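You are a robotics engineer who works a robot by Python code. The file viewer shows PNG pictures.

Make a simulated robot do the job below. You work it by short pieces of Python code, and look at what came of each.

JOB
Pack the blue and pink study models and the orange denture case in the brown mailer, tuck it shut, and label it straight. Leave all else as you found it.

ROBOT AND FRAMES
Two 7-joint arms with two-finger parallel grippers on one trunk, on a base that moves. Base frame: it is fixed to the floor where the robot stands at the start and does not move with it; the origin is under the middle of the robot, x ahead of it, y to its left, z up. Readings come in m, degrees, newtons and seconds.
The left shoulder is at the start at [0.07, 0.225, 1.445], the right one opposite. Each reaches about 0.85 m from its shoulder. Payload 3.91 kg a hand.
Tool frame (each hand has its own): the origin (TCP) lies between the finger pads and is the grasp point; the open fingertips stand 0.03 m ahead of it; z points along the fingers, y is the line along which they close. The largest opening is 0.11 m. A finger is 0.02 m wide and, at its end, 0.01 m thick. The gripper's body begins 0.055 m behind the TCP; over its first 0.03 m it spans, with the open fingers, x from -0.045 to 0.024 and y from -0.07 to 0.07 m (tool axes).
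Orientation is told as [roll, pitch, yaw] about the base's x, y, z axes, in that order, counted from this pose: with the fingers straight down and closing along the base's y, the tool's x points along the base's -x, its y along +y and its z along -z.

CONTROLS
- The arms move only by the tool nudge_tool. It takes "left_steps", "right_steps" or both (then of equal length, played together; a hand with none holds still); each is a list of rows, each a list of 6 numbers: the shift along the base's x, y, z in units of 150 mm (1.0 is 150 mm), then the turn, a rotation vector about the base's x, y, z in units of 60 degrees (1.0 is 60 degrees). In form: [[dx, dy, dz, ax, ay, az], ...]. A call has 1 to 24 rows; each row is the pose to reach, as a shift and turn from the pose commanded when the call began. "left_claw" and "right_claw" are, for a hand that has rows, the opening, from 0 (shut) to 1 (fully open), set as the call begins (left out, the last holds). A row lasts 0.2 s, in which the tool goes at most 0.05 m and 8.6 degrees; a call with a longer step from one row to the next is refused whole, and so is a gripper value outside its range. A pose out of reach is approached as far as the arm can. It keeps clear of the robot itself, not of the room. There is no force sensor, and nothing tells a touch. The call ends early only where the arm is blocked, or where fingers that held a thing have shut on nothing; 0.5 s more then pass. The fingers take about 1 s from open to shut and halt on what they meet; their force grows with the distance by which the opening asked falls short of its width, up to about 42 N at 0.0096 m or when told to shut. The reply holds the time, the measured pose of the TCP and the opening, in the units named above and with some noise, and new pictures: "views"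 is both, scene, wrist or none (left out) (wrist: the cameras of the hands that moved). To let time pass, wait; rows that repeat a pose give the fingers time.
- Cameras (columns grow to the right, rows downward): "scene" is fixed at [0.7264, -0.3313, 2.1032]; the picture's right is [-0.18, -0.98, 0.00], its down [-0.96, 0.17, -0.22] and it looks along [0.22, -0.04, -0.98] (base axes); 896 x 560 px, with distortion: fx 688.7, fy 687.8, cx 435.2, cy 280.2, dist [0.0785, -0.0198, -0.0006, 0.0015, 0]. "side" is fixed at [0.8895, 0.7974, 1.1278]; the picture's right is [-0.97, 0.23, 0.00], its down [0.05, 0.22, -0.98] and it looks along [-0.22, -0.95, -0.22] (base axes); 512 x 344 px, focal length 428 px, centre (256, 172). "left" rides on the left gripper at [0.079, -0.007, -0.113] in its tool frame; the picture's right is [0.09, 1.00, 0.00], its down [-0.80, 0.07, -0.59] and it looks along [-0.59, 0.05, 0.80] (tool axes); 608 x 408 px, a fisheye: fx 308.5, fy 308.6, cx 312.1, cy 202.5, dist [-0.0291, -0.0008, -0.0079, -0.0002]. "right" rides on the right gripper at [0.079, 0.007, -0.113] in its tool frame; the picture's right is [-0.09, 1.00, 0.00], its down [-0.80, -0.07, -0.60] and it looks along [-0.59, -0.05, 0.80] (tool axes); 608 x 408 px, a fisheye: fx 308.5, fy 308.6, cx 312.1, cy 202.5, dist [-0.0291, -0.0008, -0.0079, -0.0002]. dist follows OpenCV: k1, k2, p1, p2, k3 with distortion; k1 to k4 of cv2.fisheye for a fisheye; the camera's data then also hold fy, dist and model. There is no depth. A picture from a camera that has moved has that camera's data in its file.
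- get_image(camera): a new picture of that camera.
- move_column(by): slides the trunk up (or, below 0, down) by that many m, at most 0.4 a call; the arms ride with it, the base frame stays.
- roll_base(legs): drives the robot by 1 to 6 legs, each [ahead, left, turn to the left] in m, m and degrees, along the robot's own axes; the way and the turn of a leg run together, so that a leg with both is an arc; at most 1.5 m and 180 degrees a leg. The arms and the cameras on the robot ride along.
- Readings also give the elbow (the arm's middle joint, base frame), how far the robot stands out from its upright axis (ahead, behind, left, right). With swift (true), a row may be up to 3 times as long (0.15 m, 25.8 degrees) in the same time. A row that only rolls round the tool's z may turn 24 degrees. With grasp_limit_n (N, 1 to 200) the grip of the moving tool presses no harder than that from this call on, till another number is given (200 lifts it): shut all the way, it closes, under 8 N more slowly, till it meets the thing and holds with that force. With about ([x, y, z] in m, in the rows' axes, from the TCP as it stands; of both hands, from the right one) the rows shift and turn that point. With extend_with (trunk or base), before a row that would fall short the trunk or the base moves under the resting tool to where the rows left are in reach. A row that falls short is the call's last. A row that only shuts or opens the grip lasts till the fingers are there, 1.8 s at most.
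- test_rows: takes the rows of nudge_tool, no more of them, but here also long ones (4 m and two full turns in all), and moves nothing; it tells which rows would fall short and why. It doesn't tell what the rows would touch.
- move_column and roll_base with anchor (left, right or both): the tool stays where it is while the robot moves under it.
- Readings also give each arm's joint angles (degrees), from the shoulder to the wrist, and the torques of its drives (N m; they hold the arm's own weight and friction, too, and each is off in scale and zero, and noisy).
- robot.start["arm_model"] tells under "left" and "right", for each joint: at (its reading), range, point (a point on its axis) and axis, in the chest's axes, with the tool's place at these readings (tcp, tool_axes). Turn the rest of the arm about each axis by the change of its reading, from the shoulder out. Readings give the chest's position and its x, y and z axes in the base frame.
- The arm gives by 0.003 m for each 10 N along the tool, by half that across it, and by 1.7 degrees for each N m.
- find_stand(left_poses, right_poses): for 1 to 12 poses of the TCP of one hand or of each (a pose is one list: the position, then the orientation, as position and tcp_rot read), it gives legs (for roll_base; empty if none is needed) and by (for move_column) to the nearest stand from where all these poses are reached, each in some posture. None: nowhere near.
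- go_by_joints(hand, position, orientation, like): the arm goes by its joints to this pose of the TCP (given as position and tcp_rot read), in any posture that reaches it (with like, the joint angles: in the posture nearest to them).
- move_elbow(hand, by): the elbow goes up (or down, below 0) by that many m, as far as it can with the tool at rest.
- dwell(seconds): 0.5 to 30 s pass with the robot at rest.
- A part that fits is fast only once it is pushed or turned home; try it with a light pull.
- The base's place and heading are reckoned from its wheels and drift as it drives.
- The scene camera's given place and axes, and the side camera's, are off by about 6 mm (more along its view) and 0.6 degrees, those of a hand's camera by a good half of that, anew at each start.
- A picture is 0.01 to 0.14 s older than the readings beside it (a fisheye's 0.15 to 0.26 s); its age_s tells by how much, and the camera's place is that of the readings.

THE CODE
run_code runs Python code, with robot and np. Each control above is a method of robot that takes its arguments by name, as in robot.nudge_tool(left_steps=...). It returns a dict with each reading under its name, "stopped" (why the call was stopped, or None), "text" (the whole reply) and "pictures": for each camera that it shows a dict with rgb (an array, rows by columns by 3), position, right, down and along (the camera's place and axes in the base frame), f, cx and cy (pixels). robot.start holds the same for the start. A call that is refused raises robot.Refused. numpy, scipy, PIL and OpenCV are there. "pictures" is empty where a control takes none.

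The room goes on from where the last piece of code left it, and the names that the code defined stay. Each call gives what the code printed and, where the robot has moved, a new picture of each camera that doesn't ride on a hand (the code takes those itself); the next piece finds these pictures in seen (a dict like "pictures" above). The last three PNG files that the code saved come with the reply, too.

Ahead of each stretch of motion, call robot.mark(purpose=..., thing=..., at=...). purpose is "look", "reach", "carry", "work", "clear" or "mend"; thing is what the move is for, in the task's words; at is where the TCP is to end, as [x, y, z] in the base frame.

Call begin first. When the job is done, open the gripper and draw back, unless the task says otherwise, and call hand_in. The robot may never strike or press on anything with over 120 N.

Request:
begin()

```text
The code runs in /workdir/runs/start0.
clock: 0.0
left_position: [0.446, 0.2503, 1.0017]
left_tcp_rot: [0.0, 0.1, 0.0]
left_gripper_width: 0.1097
left_joint angles: [71.1, 51.0, -98.4, 95.0, -67.7, -13.8, 132.2]
left_joint torques: [13.46, 3.03, 6.28, 1.34, -0.06, 0.05, 0.05]
left_elbow: [0.2619, 0.4459, 1.3756]
right_position: [0.4772, -0.2195, 0.9805]
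right_tcp_rot: [-0.2, 0.0, 0.0]
right_gripper_width: 0.11
right_joint angles: [5.1, -2.1, 5.2, 91.9, -21.0, -97.1, 15.9]
right_joint torques: [11.04, 0.08, 0.0, 8.1, 0.05, -0.01, 0.02]
right_elbow: [0.1165, -0.2175, 1.1502]
trunk travel left (down, up): [-0.94, 0.0]
robot x, y, heading: [-0.0039, -0.0005, -0.0]
stands out: [0.522, 0.265, 0.518, 0.29]
chest position: [0.005, 0.001, 1.4452]
chest axes: [[1.0, 0.0, -0.0037], [0.0, 1.0, -0.0007], [0.0037, 0.0007, 1.0]]
at 0 s; pictures: scene, side
```

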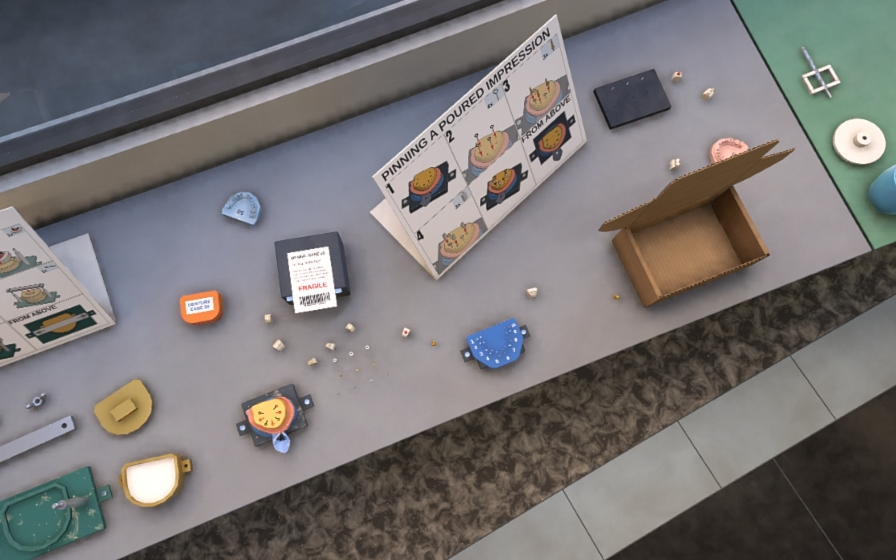

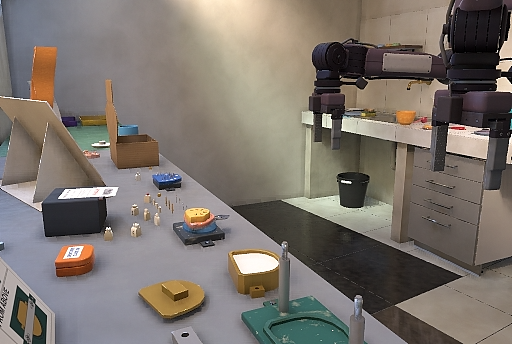

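```python
from PIL import Image
import cv2
print(robot.start.keys())
P=robot.start['pictures']
for k,v in P.items(): print(k,{a:b for a,b in v.items() if a!='rgb'})
print(robot.start['arm_model'])
def crop(p,box,s,name):
    im=Image.fromarray(p['rgb'] if isinstance(p,dict) else p).crop(box)
    im=im.resize((int(im.width*s),int(im.height*s)),Image.BICUBIC); im.save(name)
crop(P['scene'],(570,100,830,330),4,'a.png')
crop(P['scene'],(160,170,420,370),4,'b.png')
crop(P['side'],(0,60,256,290),4,'c.png')
```

```text
dict_keys(['stopped', 'text', 'clock', 'left_position', 'left_tcp_rot', 'left_gripper_width', 'left_joint angles', 'left_joint torques', 'left_elbow', 'right_position', 'right_tcp_rot', 'right_gripper_width', 'right_joint angles', 'right_joint torques', 'right_elbow', 'trunk travel left (down, up)', 'robot x, y, heading', 'stands out', 'chest position', 'chest axes', 'pictures', 'arm_model'])
scene {'position': array([ 0.7264, -0.3313,  2.1032]), 'right': array([-0.1785, -0.9839,  0.    ]), 'down': array([-0.9595,  0.1741, -0.2217]), 'along': array([ 0.2181, -0.0396, -0.9751]), 'f': 688.7, 'cx': 435.2, 'cy': 280.2, 'fy': 687.8, 'dist': array([ 0.0785, -0.0198, -0.0006,  0.0015,  0.    ]), 'model': 'radial', 'age_s': 0.097}
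right {'position': array([ 0.3992, -0.2132,  1.0916]), 'right': array([8.760e-02, 9.962e-01, 1.000e-04]), 'down': array([ 0.8017, -0.0706,  0.5936]), 'along': array([ 0.5914, -0.0519, -0.8047]), 'f': 308.5, 'cx': 312.1, 'cy': 202.5, 'fy': 308.6, 'dist': array([-0.0291, -0.0008, -0.0079, -0.0002]), 'model': 'fisheye', 'age_s': 0.165}
left {'position': array([0.3681, 0.2433, 1.1143]), 'right': array([-8.760e-02,  9.962e-01, -9.000e-04]), 'down': array([0.8019, 0.0711, 0.5932]), 'along': array([ 0.591 ,  0.0512, -0.8051]), 'f': 308.5, 'cx': 312.1, 'cy': 202.5, 'fy': 308.6, 'dist': array([-0.0291, -0.0008, -0.0079, -0.0002]), 'model': 'fisheye', 'age_s': 0.246}
side {'position': array([0.8895, 0.7974, 1.1278]), 'right': array([-0.9741,  0.226 ,  0.    ]), 'down': array([ 0.05  ,  0.2154, -0.9753]), 'along': array([-0.2204, -0.95  , -0.2211]), 'f': 427.5, 'cx': 256.0, 'cy': 172.0, 'age_s': 0.062}
{'left': {'at': [71.14, 50.97, -98.42, 94.97, -67.65, -13.77, 132.19], 'range': [[-66.0, 170.0], [-23.0, 147.0], [-147.0, 147.0], [2.0, 144.0], [-84.0, 84.0], [-115.0, 115.0], [-172.0, 172.0]], 'point': [[0.0647, 0.1539, 0.0005], [0.0647, 0.2239, 0.0006], [0.1184, 0.2939, -0.0175], [0.2573, 0.4446, -0.0673], [0.449, 0.263, -0.1763], [0.4375, 0.2498, -0.2493], [0.4378, 0.2499, -0.3043]], 'axis': [[0.0, -1.0, -0.0007], [0.3197, -0.0007, 0.9475], [-0.5966, -0.777, 0.2008], [-0.4241, 0.0929, -0.9008], [-0.6535, -0.7201, 0.2334], [-0.7412, 0.6713, -0.0039], [-0.0062, -0.0009, 1.0]], 'slides': [False, False, False, False, False, False, False], 'tcp': [0.4387, 0.25, -0.4393], 'tool_axes': [[-1.0, -0.0004, -0.0062], [-0.0004, 1.0, 0.0009], [0.0062, 0.0009, -1.0]]}, 'right': {'at': [5.1, -2.07, 5.19, 91.86, -21.03, -97.07, 15.91], 'range': [[-66.0, 170.0], [-23.0, 147.0], [-147.0, 147.0], [2.0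, 144.0], [-84.0, 84.0], [-115.0, 115.0], [-172.0, 172.0]], 'point': [[0.0647, -0.1561, 0.0003], [0.0647, -0.2261, 0.0003], [0.073, -0.2228, -0.0893], [0.1123, -0.2168, -0.2965], [0.3964, -0.2423, -0.2818], [0.468, -0.2219, -0.2721], [0.4683, -0.2219, -0.3271]], 'axis': [[0.0, -1.0, -0.0007], [-0.9957, 0.0001, -0.0926], [0.0925, 0.0368, -0.995], [-0.0868, -0.9952, -0.0449], [0.1247, 0.0338, -0.9916], [0.2737, -0.9618, 0.0016], [0.0064, 0.0001, -1.0]], 'slides': [False, False, False, False, False, False, False], 'tcp': [0.4692, -0.2219, -0.4621], 'tool_axes': [[-1.0, 0.0004, -0.0064], [0.0004, 1.0, 0.0001], [0.0064, 0.0001, -1.0]]}}
at 0 s; pictures: a.png, b.png, c.png
```

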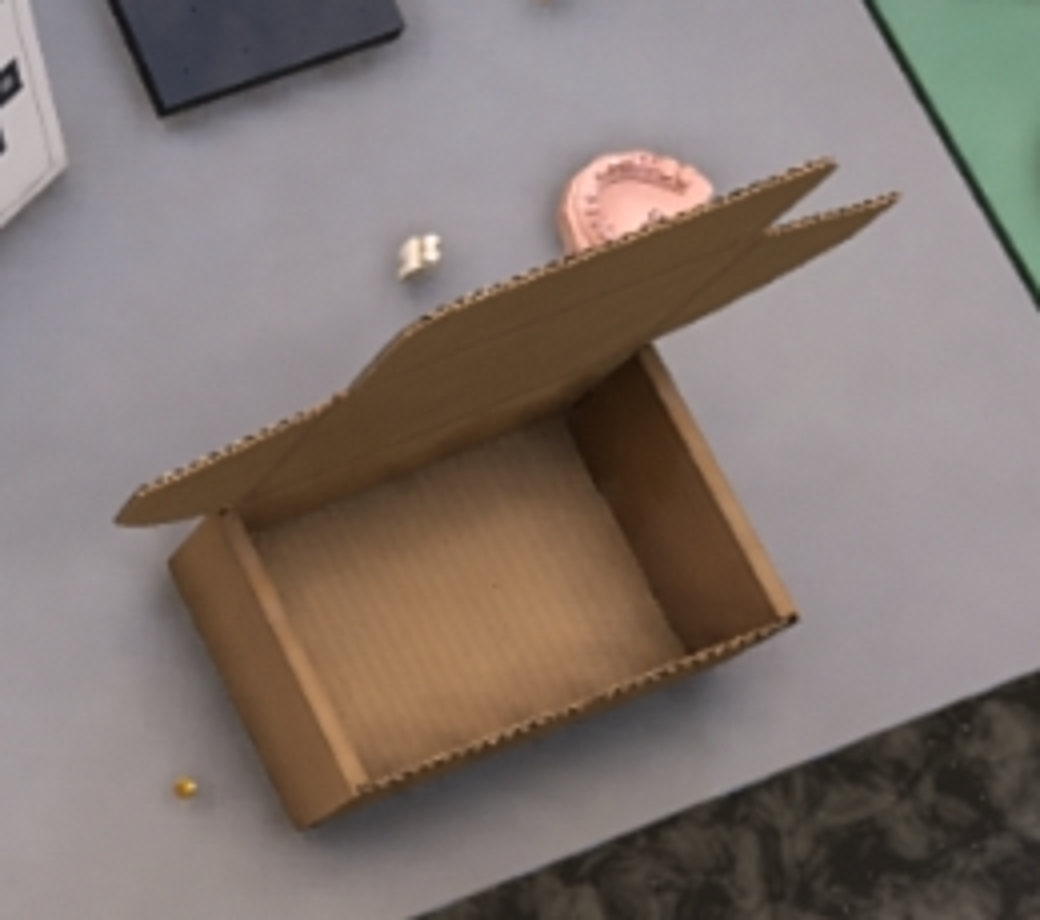

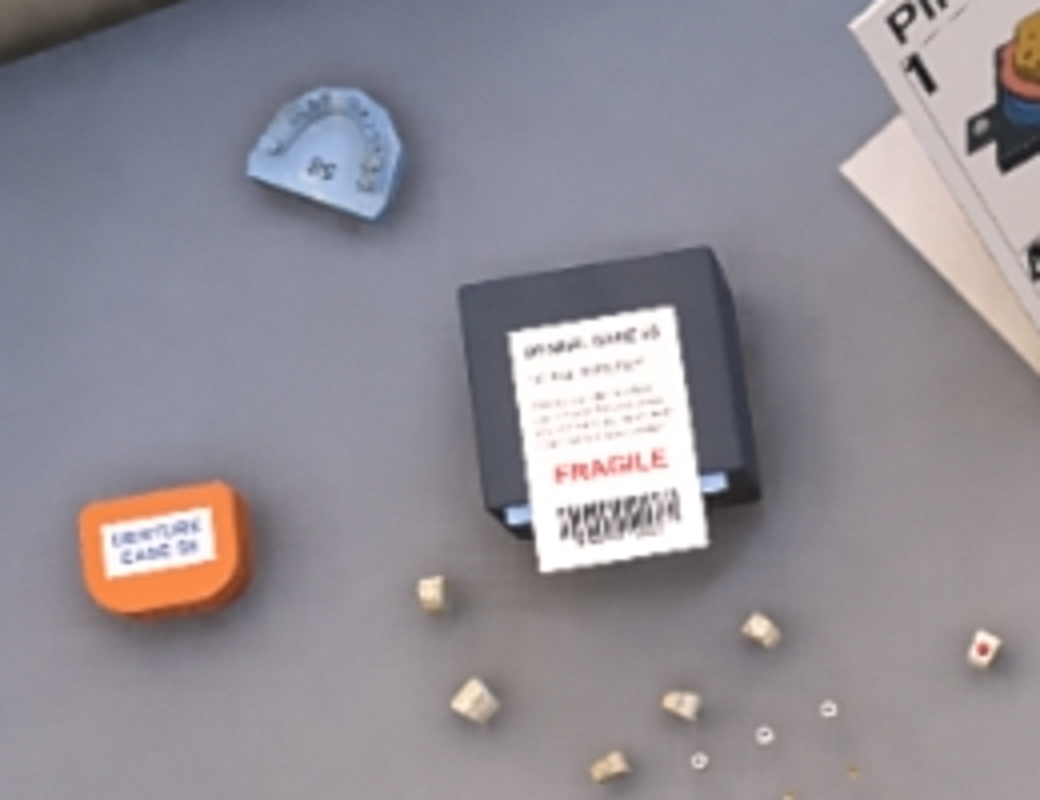

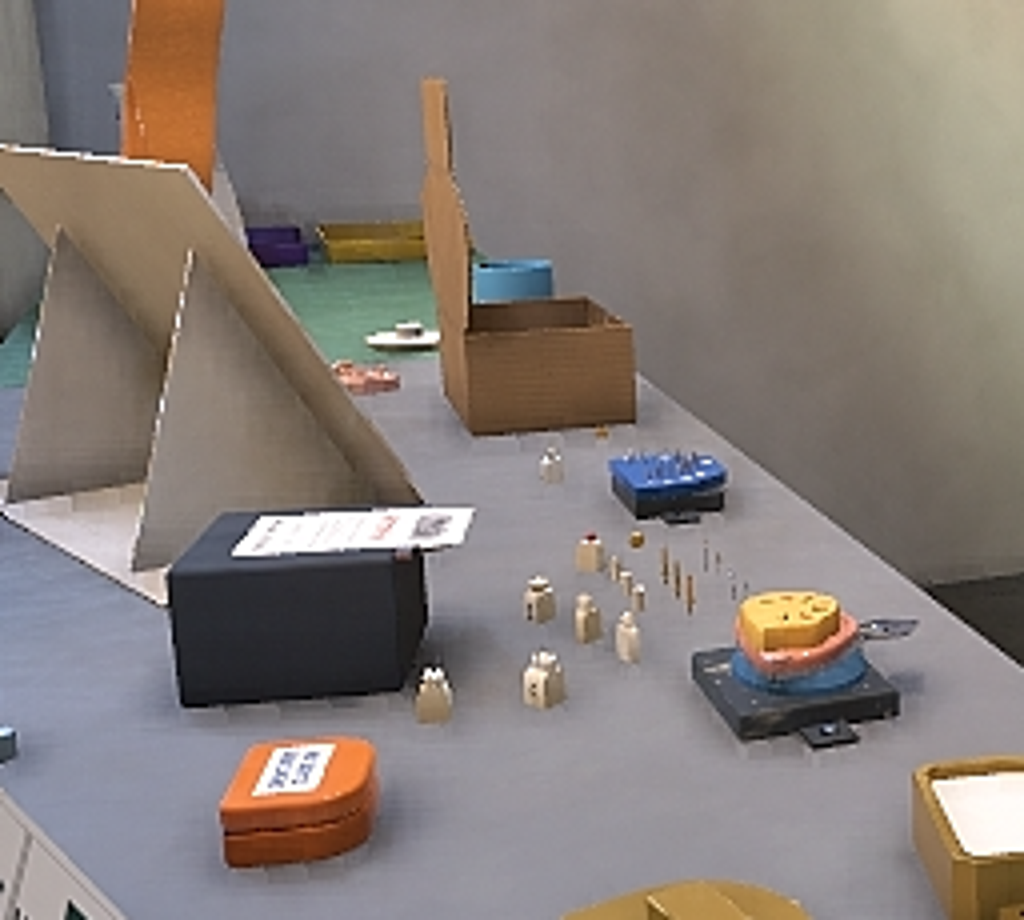

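```python
from scipy.spatial.transform import Rotation as Rot
np.set_printoptions(precision=4,suppress=True,linewidth=160)
def KD(p):
    K=np.array([[p['f'],0,p['cx']],[0,p.get('fy',p['f']),p['cy']],[0,0,1.]])
    return K,np.array(p.get('dist',np.zeros(5)),float)
def Rc(p):
    M=np.array([p['right'],p['down'],p['along']],float).T
    u,s,vt=np.linalg.svd(M); return u@vt
def ray(p,uv):
    K,D=KD(p); a=np.array(uv,float).reshape(1,1,2)
    n=(cv2.fisheye.undistortPoints(a,K,D) if p.get('model')=='fisheye' else cv2.undistortPoints(a,K,D)).ravel()
    d=Rc(p)@np.array([n[0],n[1],1]); return np.array(p['position'],float),d/np.linalg.norm(d)
def onz(p,uv,z):
    o,d=ray(p,uv); return o+d*(z-o[2])/d[2]
def proj(p,X):
    K,D=KD(p); X=np.array(X,float).reshape(-1,3); c=(X-p['position'])@Rc(p)
    if p.get('model')=='fisheye':
        r=np.hypot(c[:,0],c[:,1]); th=np.arctan2(r,c[:,2]); td=th*(1+D[0]*th**2+D[1]*th**4+D[2]*th**6+D[3]*th**8)
        s=td/np.maximum(r,1e-9); return np.c_[K[0,0]*c[:,0]*s+K[0,2],K[1,1]*c[:,1]*s+K[1,2]]
    return cv2.projectPoints(c,np.zeros(3),np.zeros(3),K,D)[0].reshape(-1,2)
def tri(*obs):
    A=np.zeros((3,3));b=np.zeros(3);rs=[ray(p,uv) for p,uv in obs]
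    for o,d in rs:
        M=np.eye(3)-np.outer(d,d);A+=M;b+=M@o
    X=np.linalg.solve(A,b)
    return X,[round(float(np.linalg.norm(np.cross(X-o,d))),4) for o,d in rs]
S,Sd=P['scene'],P['side']
fa=lambda x,y:(570+x/4-.5,100+y/4-.5)
fb=lambda x,y:(160+x/4-.5,170+y/4-.5)
fc=lambda x,y:(x/4-.5,60+y/4-.5)
for n,a,b in [('box FL bottom',fa(302,829),fc(635,422)),('box BL bottom',fa(168,563),fc(472,434)),('box FL top',fa(355,797),fc(633,325)),('box BL top',fa(220,512),fc(468,333)),('box FR top',fa(800,620),fc(587,297)),
 ('label FL',fb(540,573),fc(463,543)),('label FR',fb(708,546),fc(475,508)),('label BL',fb(508,333),fc(232,555)),('label BR',fb(673,307),fc(263,515)),('disp BL top',fb(459,289),fc(168,570)),('ball',fa(185,788),fc(601,432)),('red tooth',fb(984,649),fc(591,538))]:
    print(n,*tri((S,a),(Sd,b)))
Image.fromarray(P['left']['rgb']).resize((1216,816),Image.BICUBIC).save('a.png');Image.fromarray(P['right']['rgb']).resize((1216,816),Image.BICUBIC).save('b.png')
def avg(cam,n=8):
    ps=[robot.get_image(camera=cam)['pictures'][cam] for i in range(n)]
    p=dict(ps[-1]); p['rgb']=np.mean([q['rgb'] for q in ps],0).round().astype(np.uint8)
    for k in ['position','right','down','along']: p[k]=np.mean([q[k] for q in ps],0)
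    return p
S0=avg('scene');Sd0=avg('side')
crop(S0,(0,0,896,560),2,'c.png')
```

```text
box FL bottom [ 0.8929 -0.7656  0.809 ] [0.0011, 0.0011]
box BL bottom [ 1.0317 -0.7339  0.8114] [0.0008, 0.0008]
box FL top [ 0.8908 -0.7618  0.8985] [0.0016, 0.0016]
box BL top [ 1.0294 -0.7345  0.9003] [0.0012, 0.0012]
box FR top [ 0.9345 -0.9728  0.8974] [0.0016, 0.0016]
label FL [ 0.9845 -0.1214  0.8794] [0.0016, 0.0016]
label FR [ 0.9838 -0.1972  0.8791] [0.0011, 0.0011]
label BL [ 1.0981 -0.1222  0.8801] [0.0012, 0.0012]
label BR [ 1.0969 -0.1982  0.8815] [0.001, 0.001]
disp BL top [ 1.1236 -0.1028  0.8794] [0.0007, 0.0007]
ball [ 0.922  -0.7157  0.8116] [0.0007, 0.0007]
red tooth [ 0.9237 -0.3108  0.8262] [0.0009, 0.0009]
at 0 s; pictures: a.png, b.png, c.png
```

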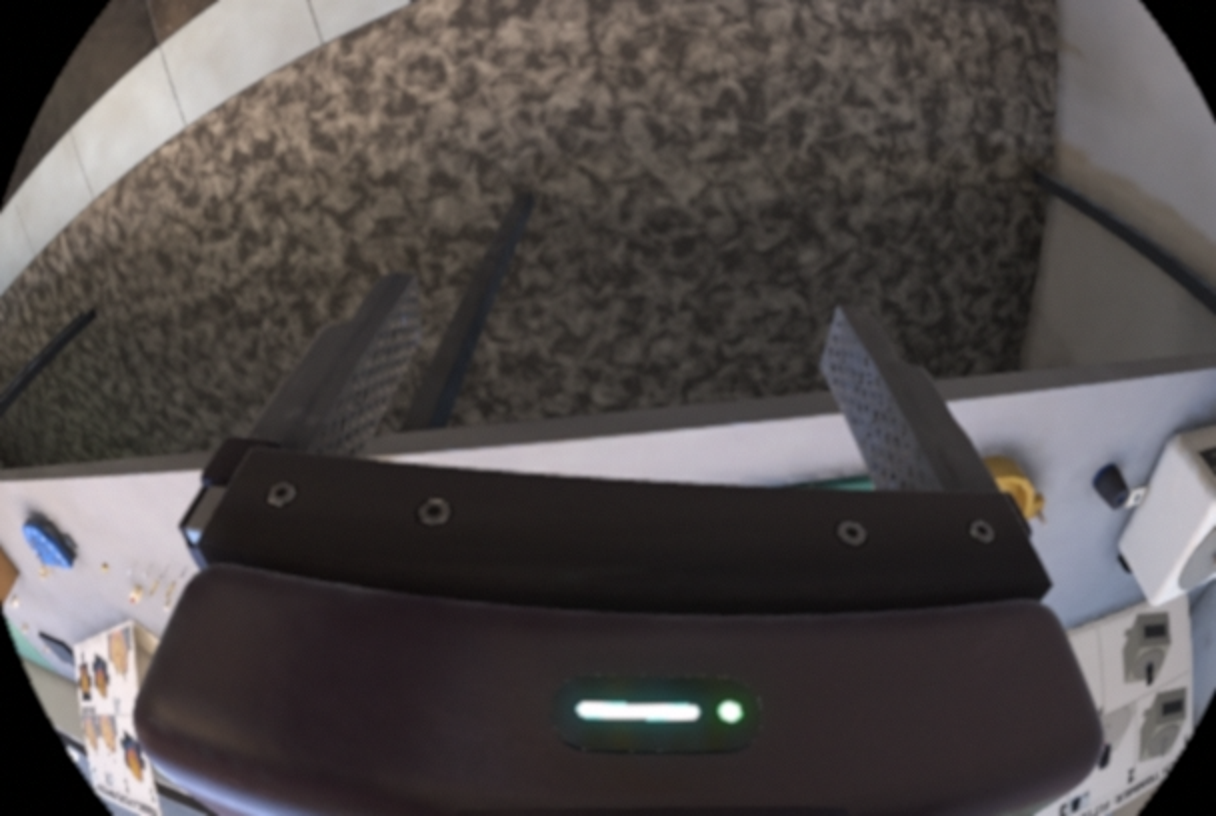

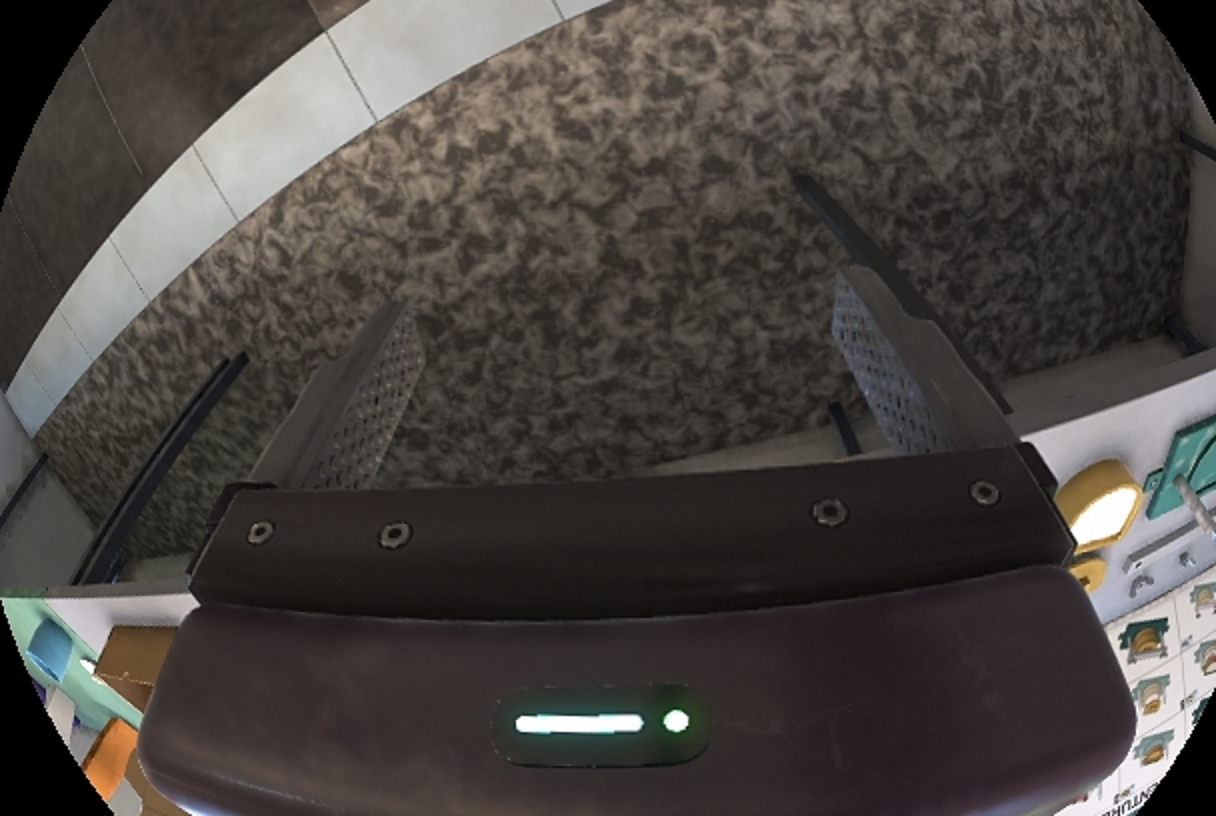

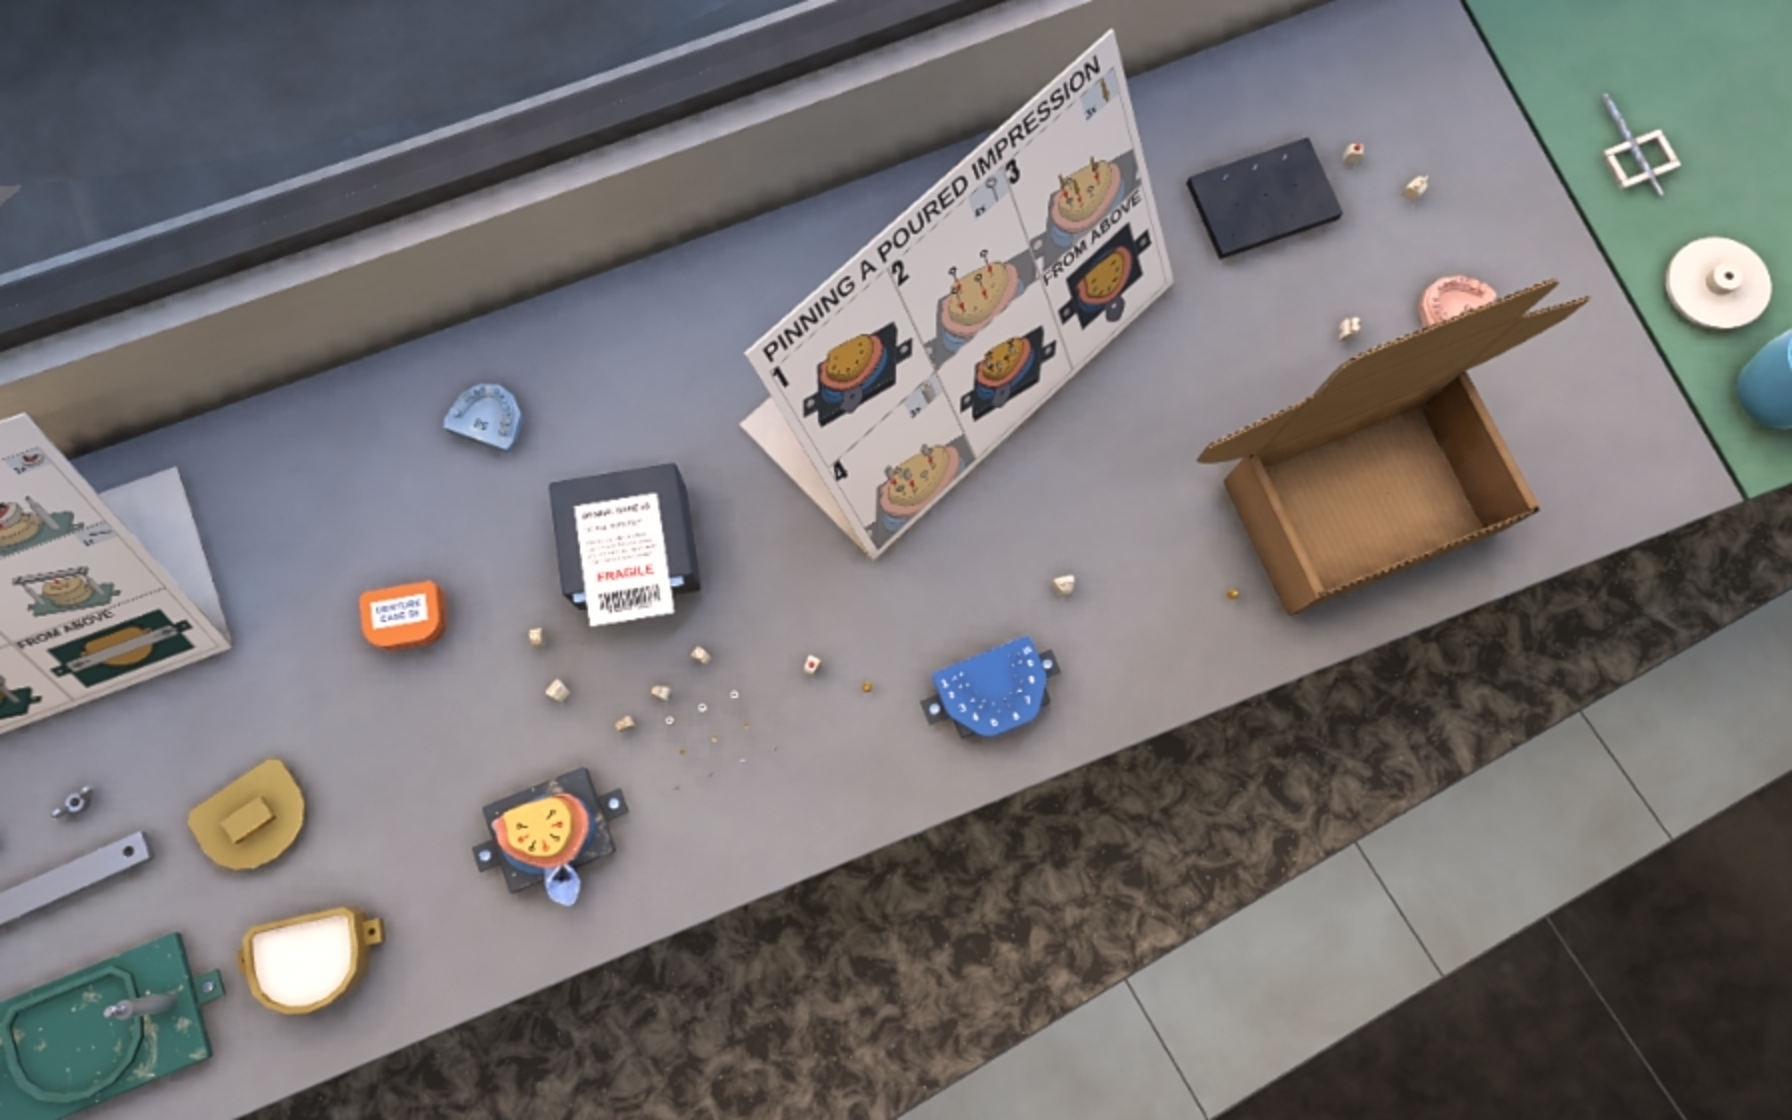

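```python
from PIL import ImageDraw
def ortho(p,o,u,v,ur,vr,res=0.001,name=None,grid=0.05,mark=None):
    us=np.arange(ur[0],ur[1],res*np.sign(ur[1]-ur[0]));vs=np.arange(vr[0],vr[1],res*np.sign(vr[1]-vr[0]))
    U,V=np.meshgrid(us,vs);X=np.array(o)+U[...,None]*np.array(u)+V[...,None]*np.array(v)
    q=proj(p,X.reshape(-1,3)).reshape(U.shape+(2,)).astype(np.float32)
    im=Image.fromarray(cv2.remap(p['rgb'],q[...,0],q[...,1],cv2.INTER_CUBIC)); d=ImageDraw.Draw(im,'RGBA')
    if grid:
        for g in np.arange(np.ceil(min(ur)/grid),max(ur)/grid)*grid:
            x=abs(g-ur[0])/res; d.line([(x,0),(x,im.height)],fill=(0,255,255,60)); d.text((x+2,2),'%.2f'%g,fill=(255,255,0))
        for g in np.arange(np.ceil(min(vr)/grid),max(vr)/grid)*grid:
            y=abs(g-vr[0])/res; d.line([(0,y),(im.width,y)],fill=(0,255,255,60)); d.text((2,y+2),'%.2f'%g,fill=(255,255,0))
    if name: im.save(name)
    return im
def top(p,z,xr,yr,res=0.001,name=None,grid=0.05): return ortho(p,[0,0,z],[0,1,0],[1,0,0],(yr[1],yr[0]),(xr[1],xr[0]),res,name,grid)
top(S0,0.808,(0.55,1.45),(-1.3,0.4),0.001,'a.png',0.1)
f2=lambda x,y:(x/2-.5,y/2-.5)
e1=onz(S0,f2(232,1119),.808);e2=onz(S0,f2(1745,500),.808);print(e1,e2,np.degrees(np.arctan2((e2-e1)[0],-(e2-e1)[1])))
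for n,uv in dict(FL=(355,797),FR=(800,620),BL=(220,512),BR=(650,343)).items(): print(n,onz(S0,fa(*uv),0.8985))
a=np.radians(11.5);bx=np.array([np.cos(a),np.sin(a),0]);by=np.array([-np.sin(a),np.cos(a),0])
ortho(S0,[1.0294,-.7345,0.8985],-by,[0,0,1],(-.1,.32),(.26,-.1),0.0004,'b.png',0.02)
crop(Sd0,(80,70,180,180),9,'c.png')
print('sign top L',tri((S0,f2(746,352)),(Sd0,fc(188,167))))
print('lid top L',tri((S0,fa(408,328)),(Sd0,fc(446,80))))
print('lid top R',tri((S0,fa(833,160)),(Sd0,fc(422,80))))
```

```text
[0.6279 0.2486 0.808 ] [ 0.9271 -1.2073  0.808 ] 11.611893200751723
FL [ 0.8923 -0.7619  0.8985]
FR [ 0.9359 -0.9724  0.8985]
BL [ 1.0311 -0.7352  0.8985]
BR [ 1.074  -0.9434  0.8985]
sign top L (array([ 1.1418, -0.306 ,  1.0685]), [0.0021, 0.0021])
lid top L (array([ 1.0333, -0.7485,  1.1135]), [0.001, 0.001])
lid top R (array([ 1.0701, -0.9202,  1.1119]), [0.0005, 0.0005])
at 0 s; pictures: a.png, b.png, c.png
```

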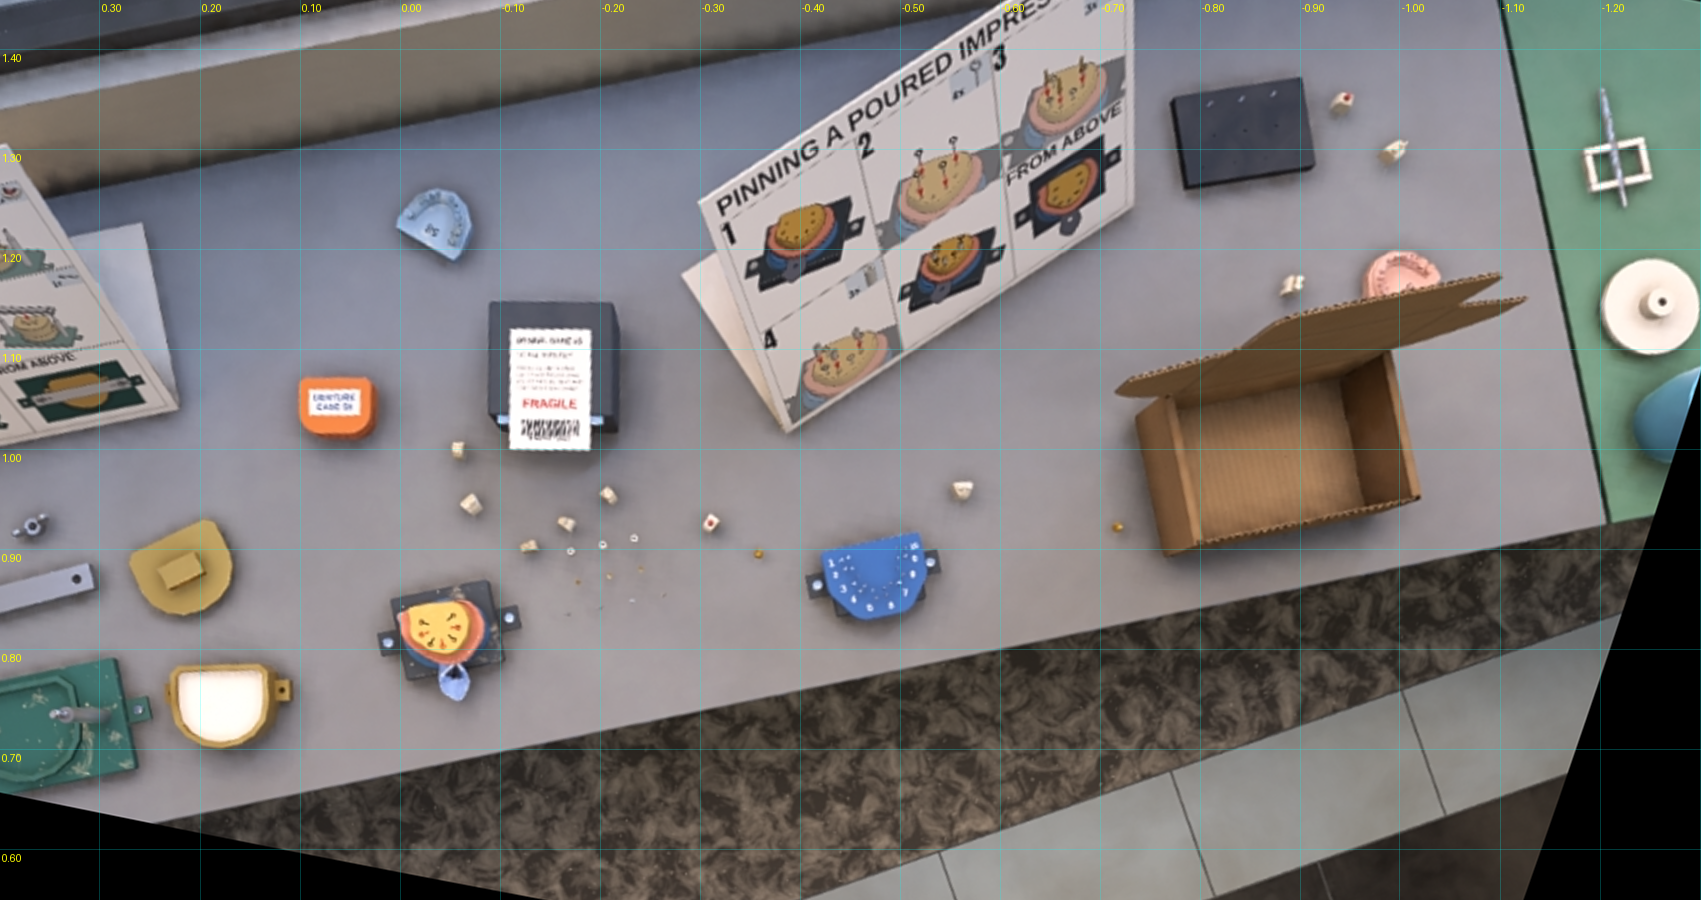

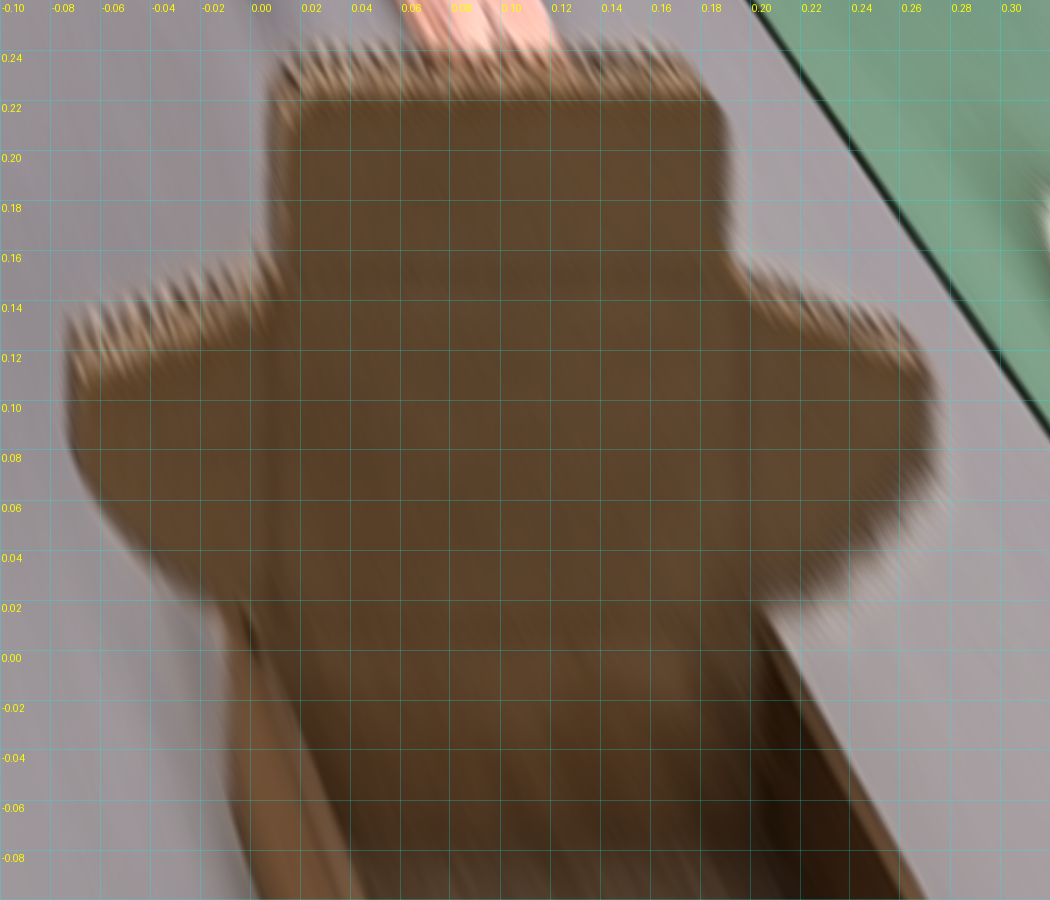

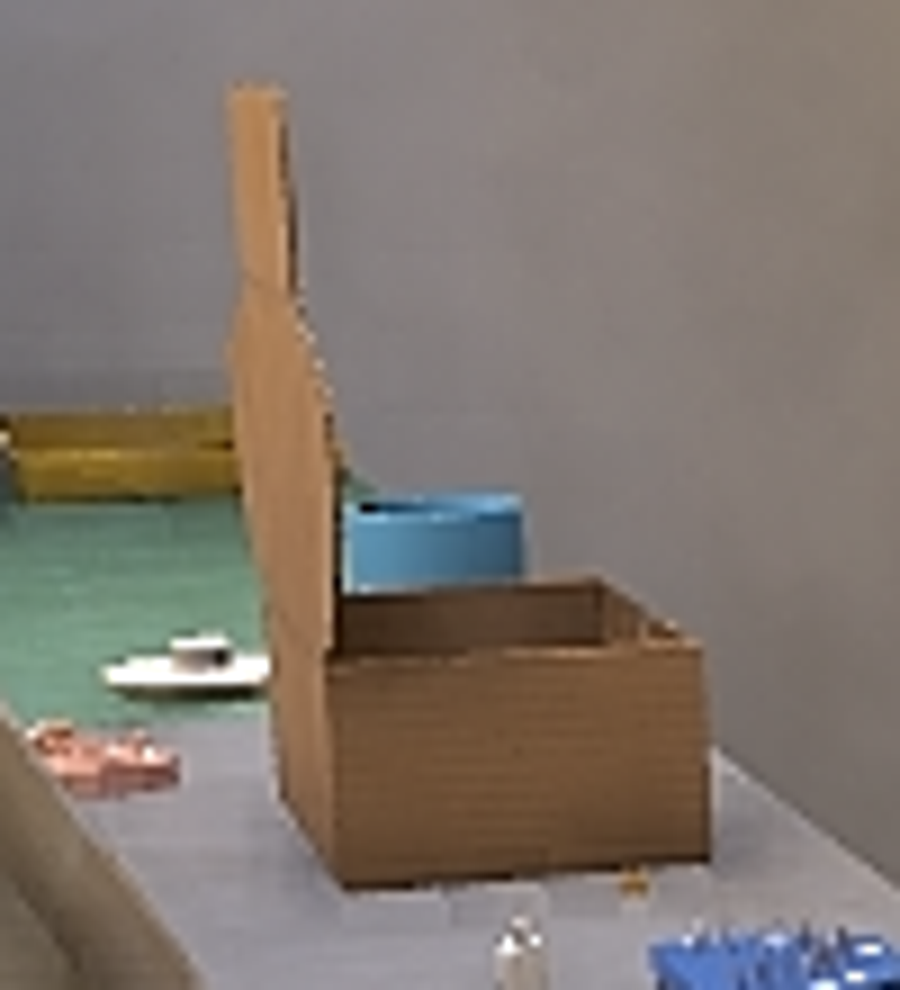

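```python
A=np.radians(11.6);bx=np.array([np.cos(A),np.sin(A),0]);by=np.array([-np.sin(A),np.cos(A),0]);RB=np.array([bx,by,[0,0,1]]).T
W=lambda *a:RB@np.array(a if len(a)==3 else a[0],float)
B=lambda X:RB.T@np.array(X,float)
def cat(ims,name):
    w=sum(i.width for i in ims);h=max(i.height for i in ims);o=Image.new('RGB',(w,h));x=0
    for i in ims:o.paste(i,(x,0));x+=i.width
    o.save(name)
print('case',tri((S,fb(100,523)),(Sd,fc(253,796))),tri((S,fb(216,558)),(Sd,fc(336,744))))
cat([top(S0,0.838,(0.98,1.10),(0.0,0.12),0.00025,None,0.02),top(S0,0.822,(1.16,1.28),(-0.10,0.02),0.00025,None,0.02),top(S0,0.822,(1.10,1.22),(-1.055,-0.935),0.00025,None,0.02)],'a.png')
crop(Sd0,(290,0,512,200),5,'b.png')
for n,p,uv in [('L1',P['left'],(525,198)),('L2',P['left'],(92,313)),('L3',P['left'],(1040,178)),('R1',P['right'],(800,178)),('R2',P['right'],(243,355))]: print(n,B(onz(p,f2(*uv),0)))
print(robot.find_stand(left_poses=[[1.04,0.055,0.845,0,-15,0]],right_poses=[[1.215,-0.04,0.845,0,-15,-30]]))
print(robot.find_stand(left_poses=[[1.04,0.055,0.845,0,0,0]],right_poses=[[1.215,-0.04,0.845,0,0,-30]]))
```

```text
case (array([1.0543, 0.0836, 0.8321]), [0.002, 0.002]) (array([1.0288, 0.0331, 0.8322]), [0.0014, 0.0014])
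L1 [ 0.7227 -0.0619  0.    ]
L2 [ 0.7343 -1.3759  0.    ]
L3 [0.7222 1.0243 0.    ]
R1 [ 0.7116 -0.0611  0.    ]
R2 [ 0.7103 -1.3573  0.    ]
{'stopped': None, 'text': 'legs: [[0.75, -0.225, 0.0], [0.0, 0.0, 15.0]]\nby: -0.3', 'legs': [[0.75, -0.225, 0.0], [0.0, 0.0, 15.0]], 'by': -0.3, 'pictures': {}}
{'stopped': None, 'text': 'legs: [[0.75, -0.3, 0.0], [0.0, 0.0, 30.0]]\nby: -0.3', 'legs': [[0.75, -0.3, 0.0], [0.0, 0.0, 30.0]], 'by': -0.3, 'pictures': {}}
at 0 s; pictures: scene, side, a.png, b.png
```

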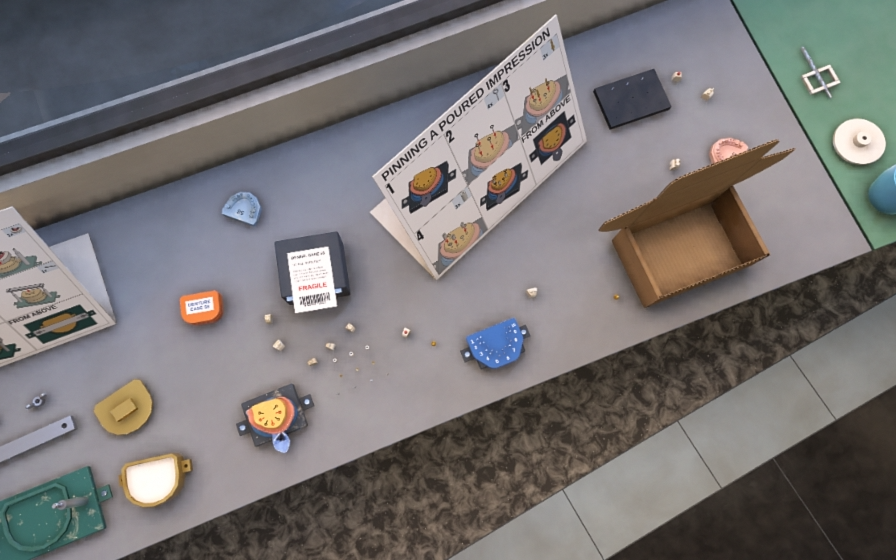

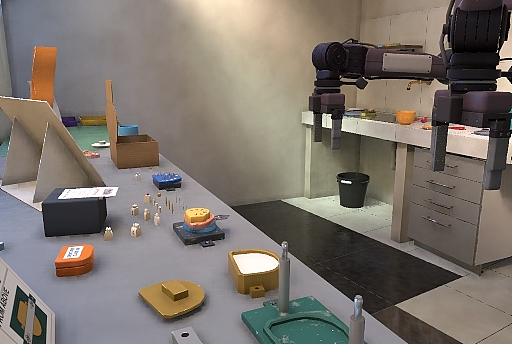

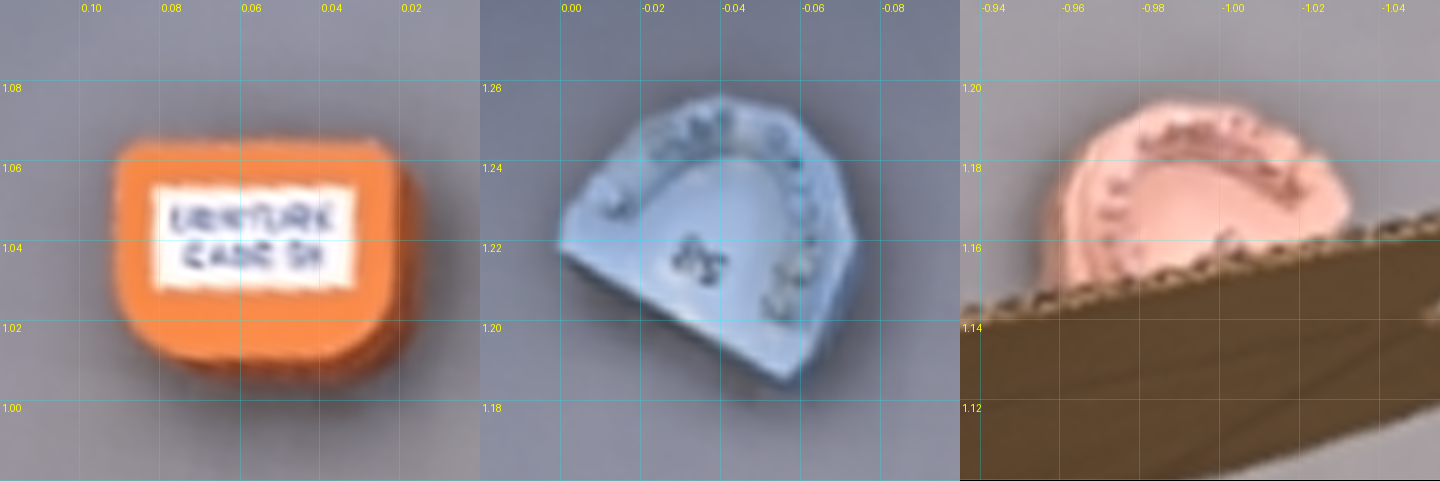

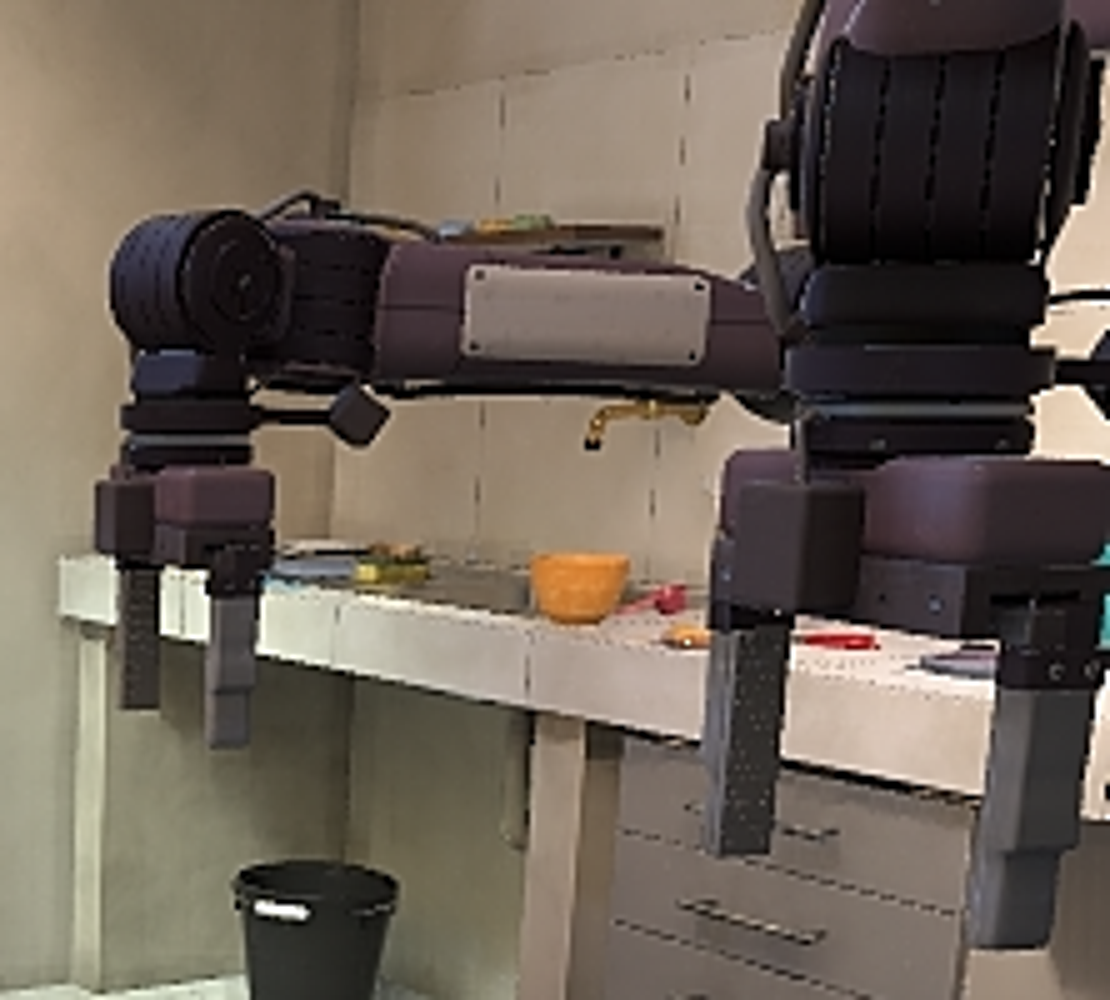

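```python
from scipy.optimize import least_squares
AM=robot.start['arm_model']
R0=np.diag([-1.,1,-1])
def Rt(r,p,y): return Rot.from_euler('xyz',[r,p,y],degrees=True).as_matrix()@R0
def rpy(R): return Rot.from_matrix(R@R0.T).as_euler('xyz',degrees=True)
def rv(ax,deg):
    a=np.array(ax,float);a=a/np.linalg.norm(a);t=np.radians(deg);K=np.array([[0,-a[2],a[1]],[a[2],0,-a[0]],[-a[1],a[0],0]])
    return np.eye(3)+np.sin(t)*K+(1-np.cos(t))*K@K
Rx=lambda d:rv([1,0,0],d);Ry=lambda d:rv([0,1,0],d);Rz=lambda d:rv([0,0,1],d)
def fk(h,q,full=False):
    m=AM[h];R=np.eye(3);t=np.zeros(3);pts=[];axs=[]
    for i in range(7):
        p=np.array(m['point'][i]);pts.append(R@p+t);axs.append(R@np.array(m['axis'][i]))
        Ri=rv(m['axis'][i],q[i]-m['at'][i]);t=t+R@(p-Ri@p);R=R@Ri
    X=R@np.array(m['tcp'])+t;RR=R@np.array(m['tool_axes']).T
    return (X,RR,np.array(pts),np.array(axs)) if full else (X,RR)
def ik1(h,X,R,q0,it=60):
    rg=np.array(AM[h]['range']);q=np.array(q0,float);mid=rg.mean(1);hw=(rg[:,1]-rg[:,0])/2
    for k in range(it):
        x,r,pts,axs=fk(h,q,True)
        e=np.r_[X-x,0.2*Rot.from_matrix(R@r.T).as_rotvec()]
        J=np.r_[np.cross(axs,x-pts).T,0.2*axs.T]
        Ji=J.T@np.linalg.inv(J@J.T+1e-4*np.eye(6))
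        g=-((q-mid)/hw)**5*0.15*(k<it-10)
        dq=Ji@e+(np.eye(7)-Ji@J)@g
        dq*=min(1,0.3/max(abs(dq).max(),1e-9))
        q=np.clip(q+np.degrees(dq),rg[:,0],rg[:,1])
    return q,np.linalg.norm(e),np.min(np.minimum(q-rg[:,0],rg[:,1]-q))
SEEDS=[[30,10,0,80,0,-80,0],[70,50,-90,90,-60,-10,100],[70,50,90,90,60,-10,-100],[50,30,-45,70,-30,-50,40],[50,30,45,70,30,-50,-40],[20,10,0,80,0,0,0]]
def ikB(h,Xb,Rb,stand,seeds=SEEDS):
    # pose in bench frame; stand=(u,v,chest z,heading rel. bench)
    C=Rz(stand[3]);X=C.T@(np.array(Xb)-np.array([stand[0]+.009,stand[1],stand[2]]));R=C.T@Rb
    s=[ik1(h,X,R,q) for q in seeds];s.sort(key=lambda a:(round(a[1],3),-a[2]));q,e,m=s[0]
    return q.round(0),round(e,4),round(m)
print(fk('right',[50,30,45,70,30,-50,-40],True)[2][3],fk('left',[50,30,-45,70,-30,-50,40],True)[2][3])
case=B([1.038,0.057,0.843]);blue=B([1.222,-0.040,0.842]);pink=B([1.162,-0.995,0.842]);print(case,blue,pink)
for st in [(0.42,-0.30,1.25,0),(0.48,-0.40,1.25,0),(0.50,-0.40,1.25,0),(0.50,-0.40,1.25,15)]:
    print(st)
    for t in (0,15,25):
        print(' t',t,'L case',ikB('left',case,Rt(0,-t,-11.6),st),'R blue',ikB('right',blue,Rt(0,-t,-41.6),st))
        print(' t',t,'R case',ikB('right',case,Rt(0,-t,-11.6),st),'L blue',ikB('left',blue,Rt(0,-t,-41.6),st))
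```

```text
[ 0.268  -0.3883 -0.1507] [ 0.2788  0.3619 -0.1592]
[ 1.0283 -0.1529  0.843 ] [ 1.189  -0.2849  0.842 ] [ 0.9382 -1.2083  0.842 ]
(0.42, -0.3, 1.25, 0)
 t 0 L case (array([ 40.,  -3.,   3.,  52., -58., -95.,  46.]), np.float64(0.0), 20) R blue (array([ 59., -18., -10.,  21.,   0., -76.,  60.]), np.float64(0.0934), 5)
 t 0 R case (array([ 64., -23., -15.,   4.,  -0., -72.,  47.]), np.float64(0.0959), 0) L blue (array([ 61., -16.,  -8.,  19.,   0., -76., -25.]), np.float64(0.0875), 7)
 t 15 L case (array([ 30.,   5.,  -7.,  69., -59., -79.,  53.]), np.float64(0.0), 25) R blue (array([ 58., -18., -27.,  20.,   1., -70.,  68.]), np.float64(0.0819), 5)
 t 15 R case (array([ 55., -23., -37.,  21., -12., -70.,  67.]), np.float64(0.071), 0) L blue (array([ 59., -16.,   1.,  20.,   1., -64., -31.]), np.float64(0.0516), 7)
 t 25 L case (array([ 28.,  17., -22.,  78., -54., -63.,  63.]), np.float64(0.0), 30) R blue (array([ 58., -17., -40.,  19.,   1., -68.,  76.]), np.float64(0.0752), 6)
 t 25 R case (array([ 52., -23., -53.,  31., -19., -68.,  83.]), np.float64(0.0), 0) L blue (array([ 59., -15.,   9.,  19.,   1., -56., -37.]), np.float64(0.0324), 8)
(0.48, -0.4, 1.25, 0)
 t 0 L case (array([  79.,   37., -101.,   72.,  -71.,   -3.,  113.]), np.float64(0.0), 13) R blue (array([ 59., -22., -15.,  19.,   1., -77.,  70.]), np.float64(0.1003), 1)
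 t 0 R case (array([ 64., -23., -20.,   2.,  -1., -72.,  58.]), np.float64(0.2401), 0) L blue (array([ 60.,  -9.,  -5.,  19.,   0., -79., -32.]), np.float64(0.0177), 14)
 t 15 L case (array([ 65.,  49., -83.,  87., -62., -21., 108.]), np.float64(0.0), 22) R blue (array([ 56., -20., -33.,  22.,   0., -73.,  79.]), np.float64(0.1181), 3)
 t 15 R case (array([ 60., -23., -46.,   8., -24., -67.,  90.]), np.float64(0.1953), 0) L blue (array([ 57.,  -2.,  -6.,  24., -32., -65.,  -5.]), np.float64(0.0), 21)
 t 25 L case (array([ 55.,  56., -75.,  95., -50., -28., 102.]), np.float64(0.0), 34) R blue (array([ 64., -23., -43.,   2.,  -0., -65.,  86.]), np.float64(0.1327), 0)
 t 25 R case (array([ 52., -23., -58.,  19.,  -9., -69.,  83.]), np.float64(0.1091), 0) L blue (array([ 72.,  10., -87.,  29., -52.,   3.,  64.]), np.float64(0.0), 27)
(0.5, -0.4, 1.25, 0)
 t 0 L case (array([  79.,   41., -101.,   78.,  -71.,   -4.,  116.]), np.float64(0.0), 13) R blue (array([ 66., -23., -12.,   4.,   0., -70.,  71.]), np.float64(0.0818), 0)
 t 0 R case (array([ 59., -23., -25.,   9., -11., -76.,  69.]), np.float64(0.2175), 0) L blue (array([ 66.,  -9.,  -4.,   7.,  -0., -74., -31.]), np.float64(0.0005), 5)
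 t 15 L case (array([ 64.,  52., -83.,  92., -62., -22., 110.]), np.float64(0.0), 22) R blue (array([ 65., -23., -30.,   3.,  -0., -67.,  80.]), np.float64(0.1051), 0)
 t 15 R case (array([ 53., -23., -48.,  19., -20., -72.,  87.]), np.float64(0.1462), 0) L blue (array([ 57.,   3., -19.,  27., -52., -57.,  20.]), np.float64(0.0), 25)
 t 25 L case (array([ 53.,  58., -75.,  99., -50., -29., 103.]), np.float64(0.0), 34) R blue (array([ 63., -23., -43.,   3.,  -0., -66.,  87.]), np.float64(0.1195), 0)
 t 25 R case (array([ 47., -23., -60.,  30.,  -9., -74.,  84.]), np.float64(0.1491), 0) L blue (array([ 70.,  17., -83.,  42., -53.,  -4.,  67.]), np.float64(0.0), 31)
(0.5, -0.4, 1.25, 15)
 t 0 L case (array([ 27.,  -6., -11.,  72.,  -4., -99., -10.]), np.float64(0.0), 16) R blue (array([ 59., -13.,  -7.,  20.,   0., -79.,  71.]), np.float64(0.016), 10)
 t 0 R case (array([ 52., -22., -22.,  27., -36., -81.,  94.]), np.float64(0.0), 1) L blue (array([ 58., -22., -13.,  21.,   1., -78., -32.]), np.float64(0.0517), 1)
 t 15 L case (array([ 69.,  28., -87.,  75., -64., -20., 104.]), np.float64(0.0), 20) R blue (array([ 68., -18., -23.,   2.,  -0., -67.,  81.]), np.float64(0.0059), 0)
 t 15 R case (array([ 49., -18., -42.,  39., -42., -79., 110.]), np.float64(0.0), 5) L blue (array([ 56., -22.,  -2.,  22.,   1., -66., -39.]), np.float64(0.0196), 1)
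 t 25 L case (array([ 60.,  35., -78.,  85., -54., -29.,  96.]), np.float64(0.0), 30) R blue (array([ 64., -17., -36.,   8.,   0., -69.,  88.]), np.float64(0.0026), 6)
 t 25 R case (array([ 47., -14., -54.,  47., -33., -81., 110.]), np.float64(0.0), 9) L blue (array([ 64., -20.,   9.,   7.,  -0., -53., -45.]), np.float64(0.0009), 3)
at 0 s; pictures: none, as the robot has not moved
```

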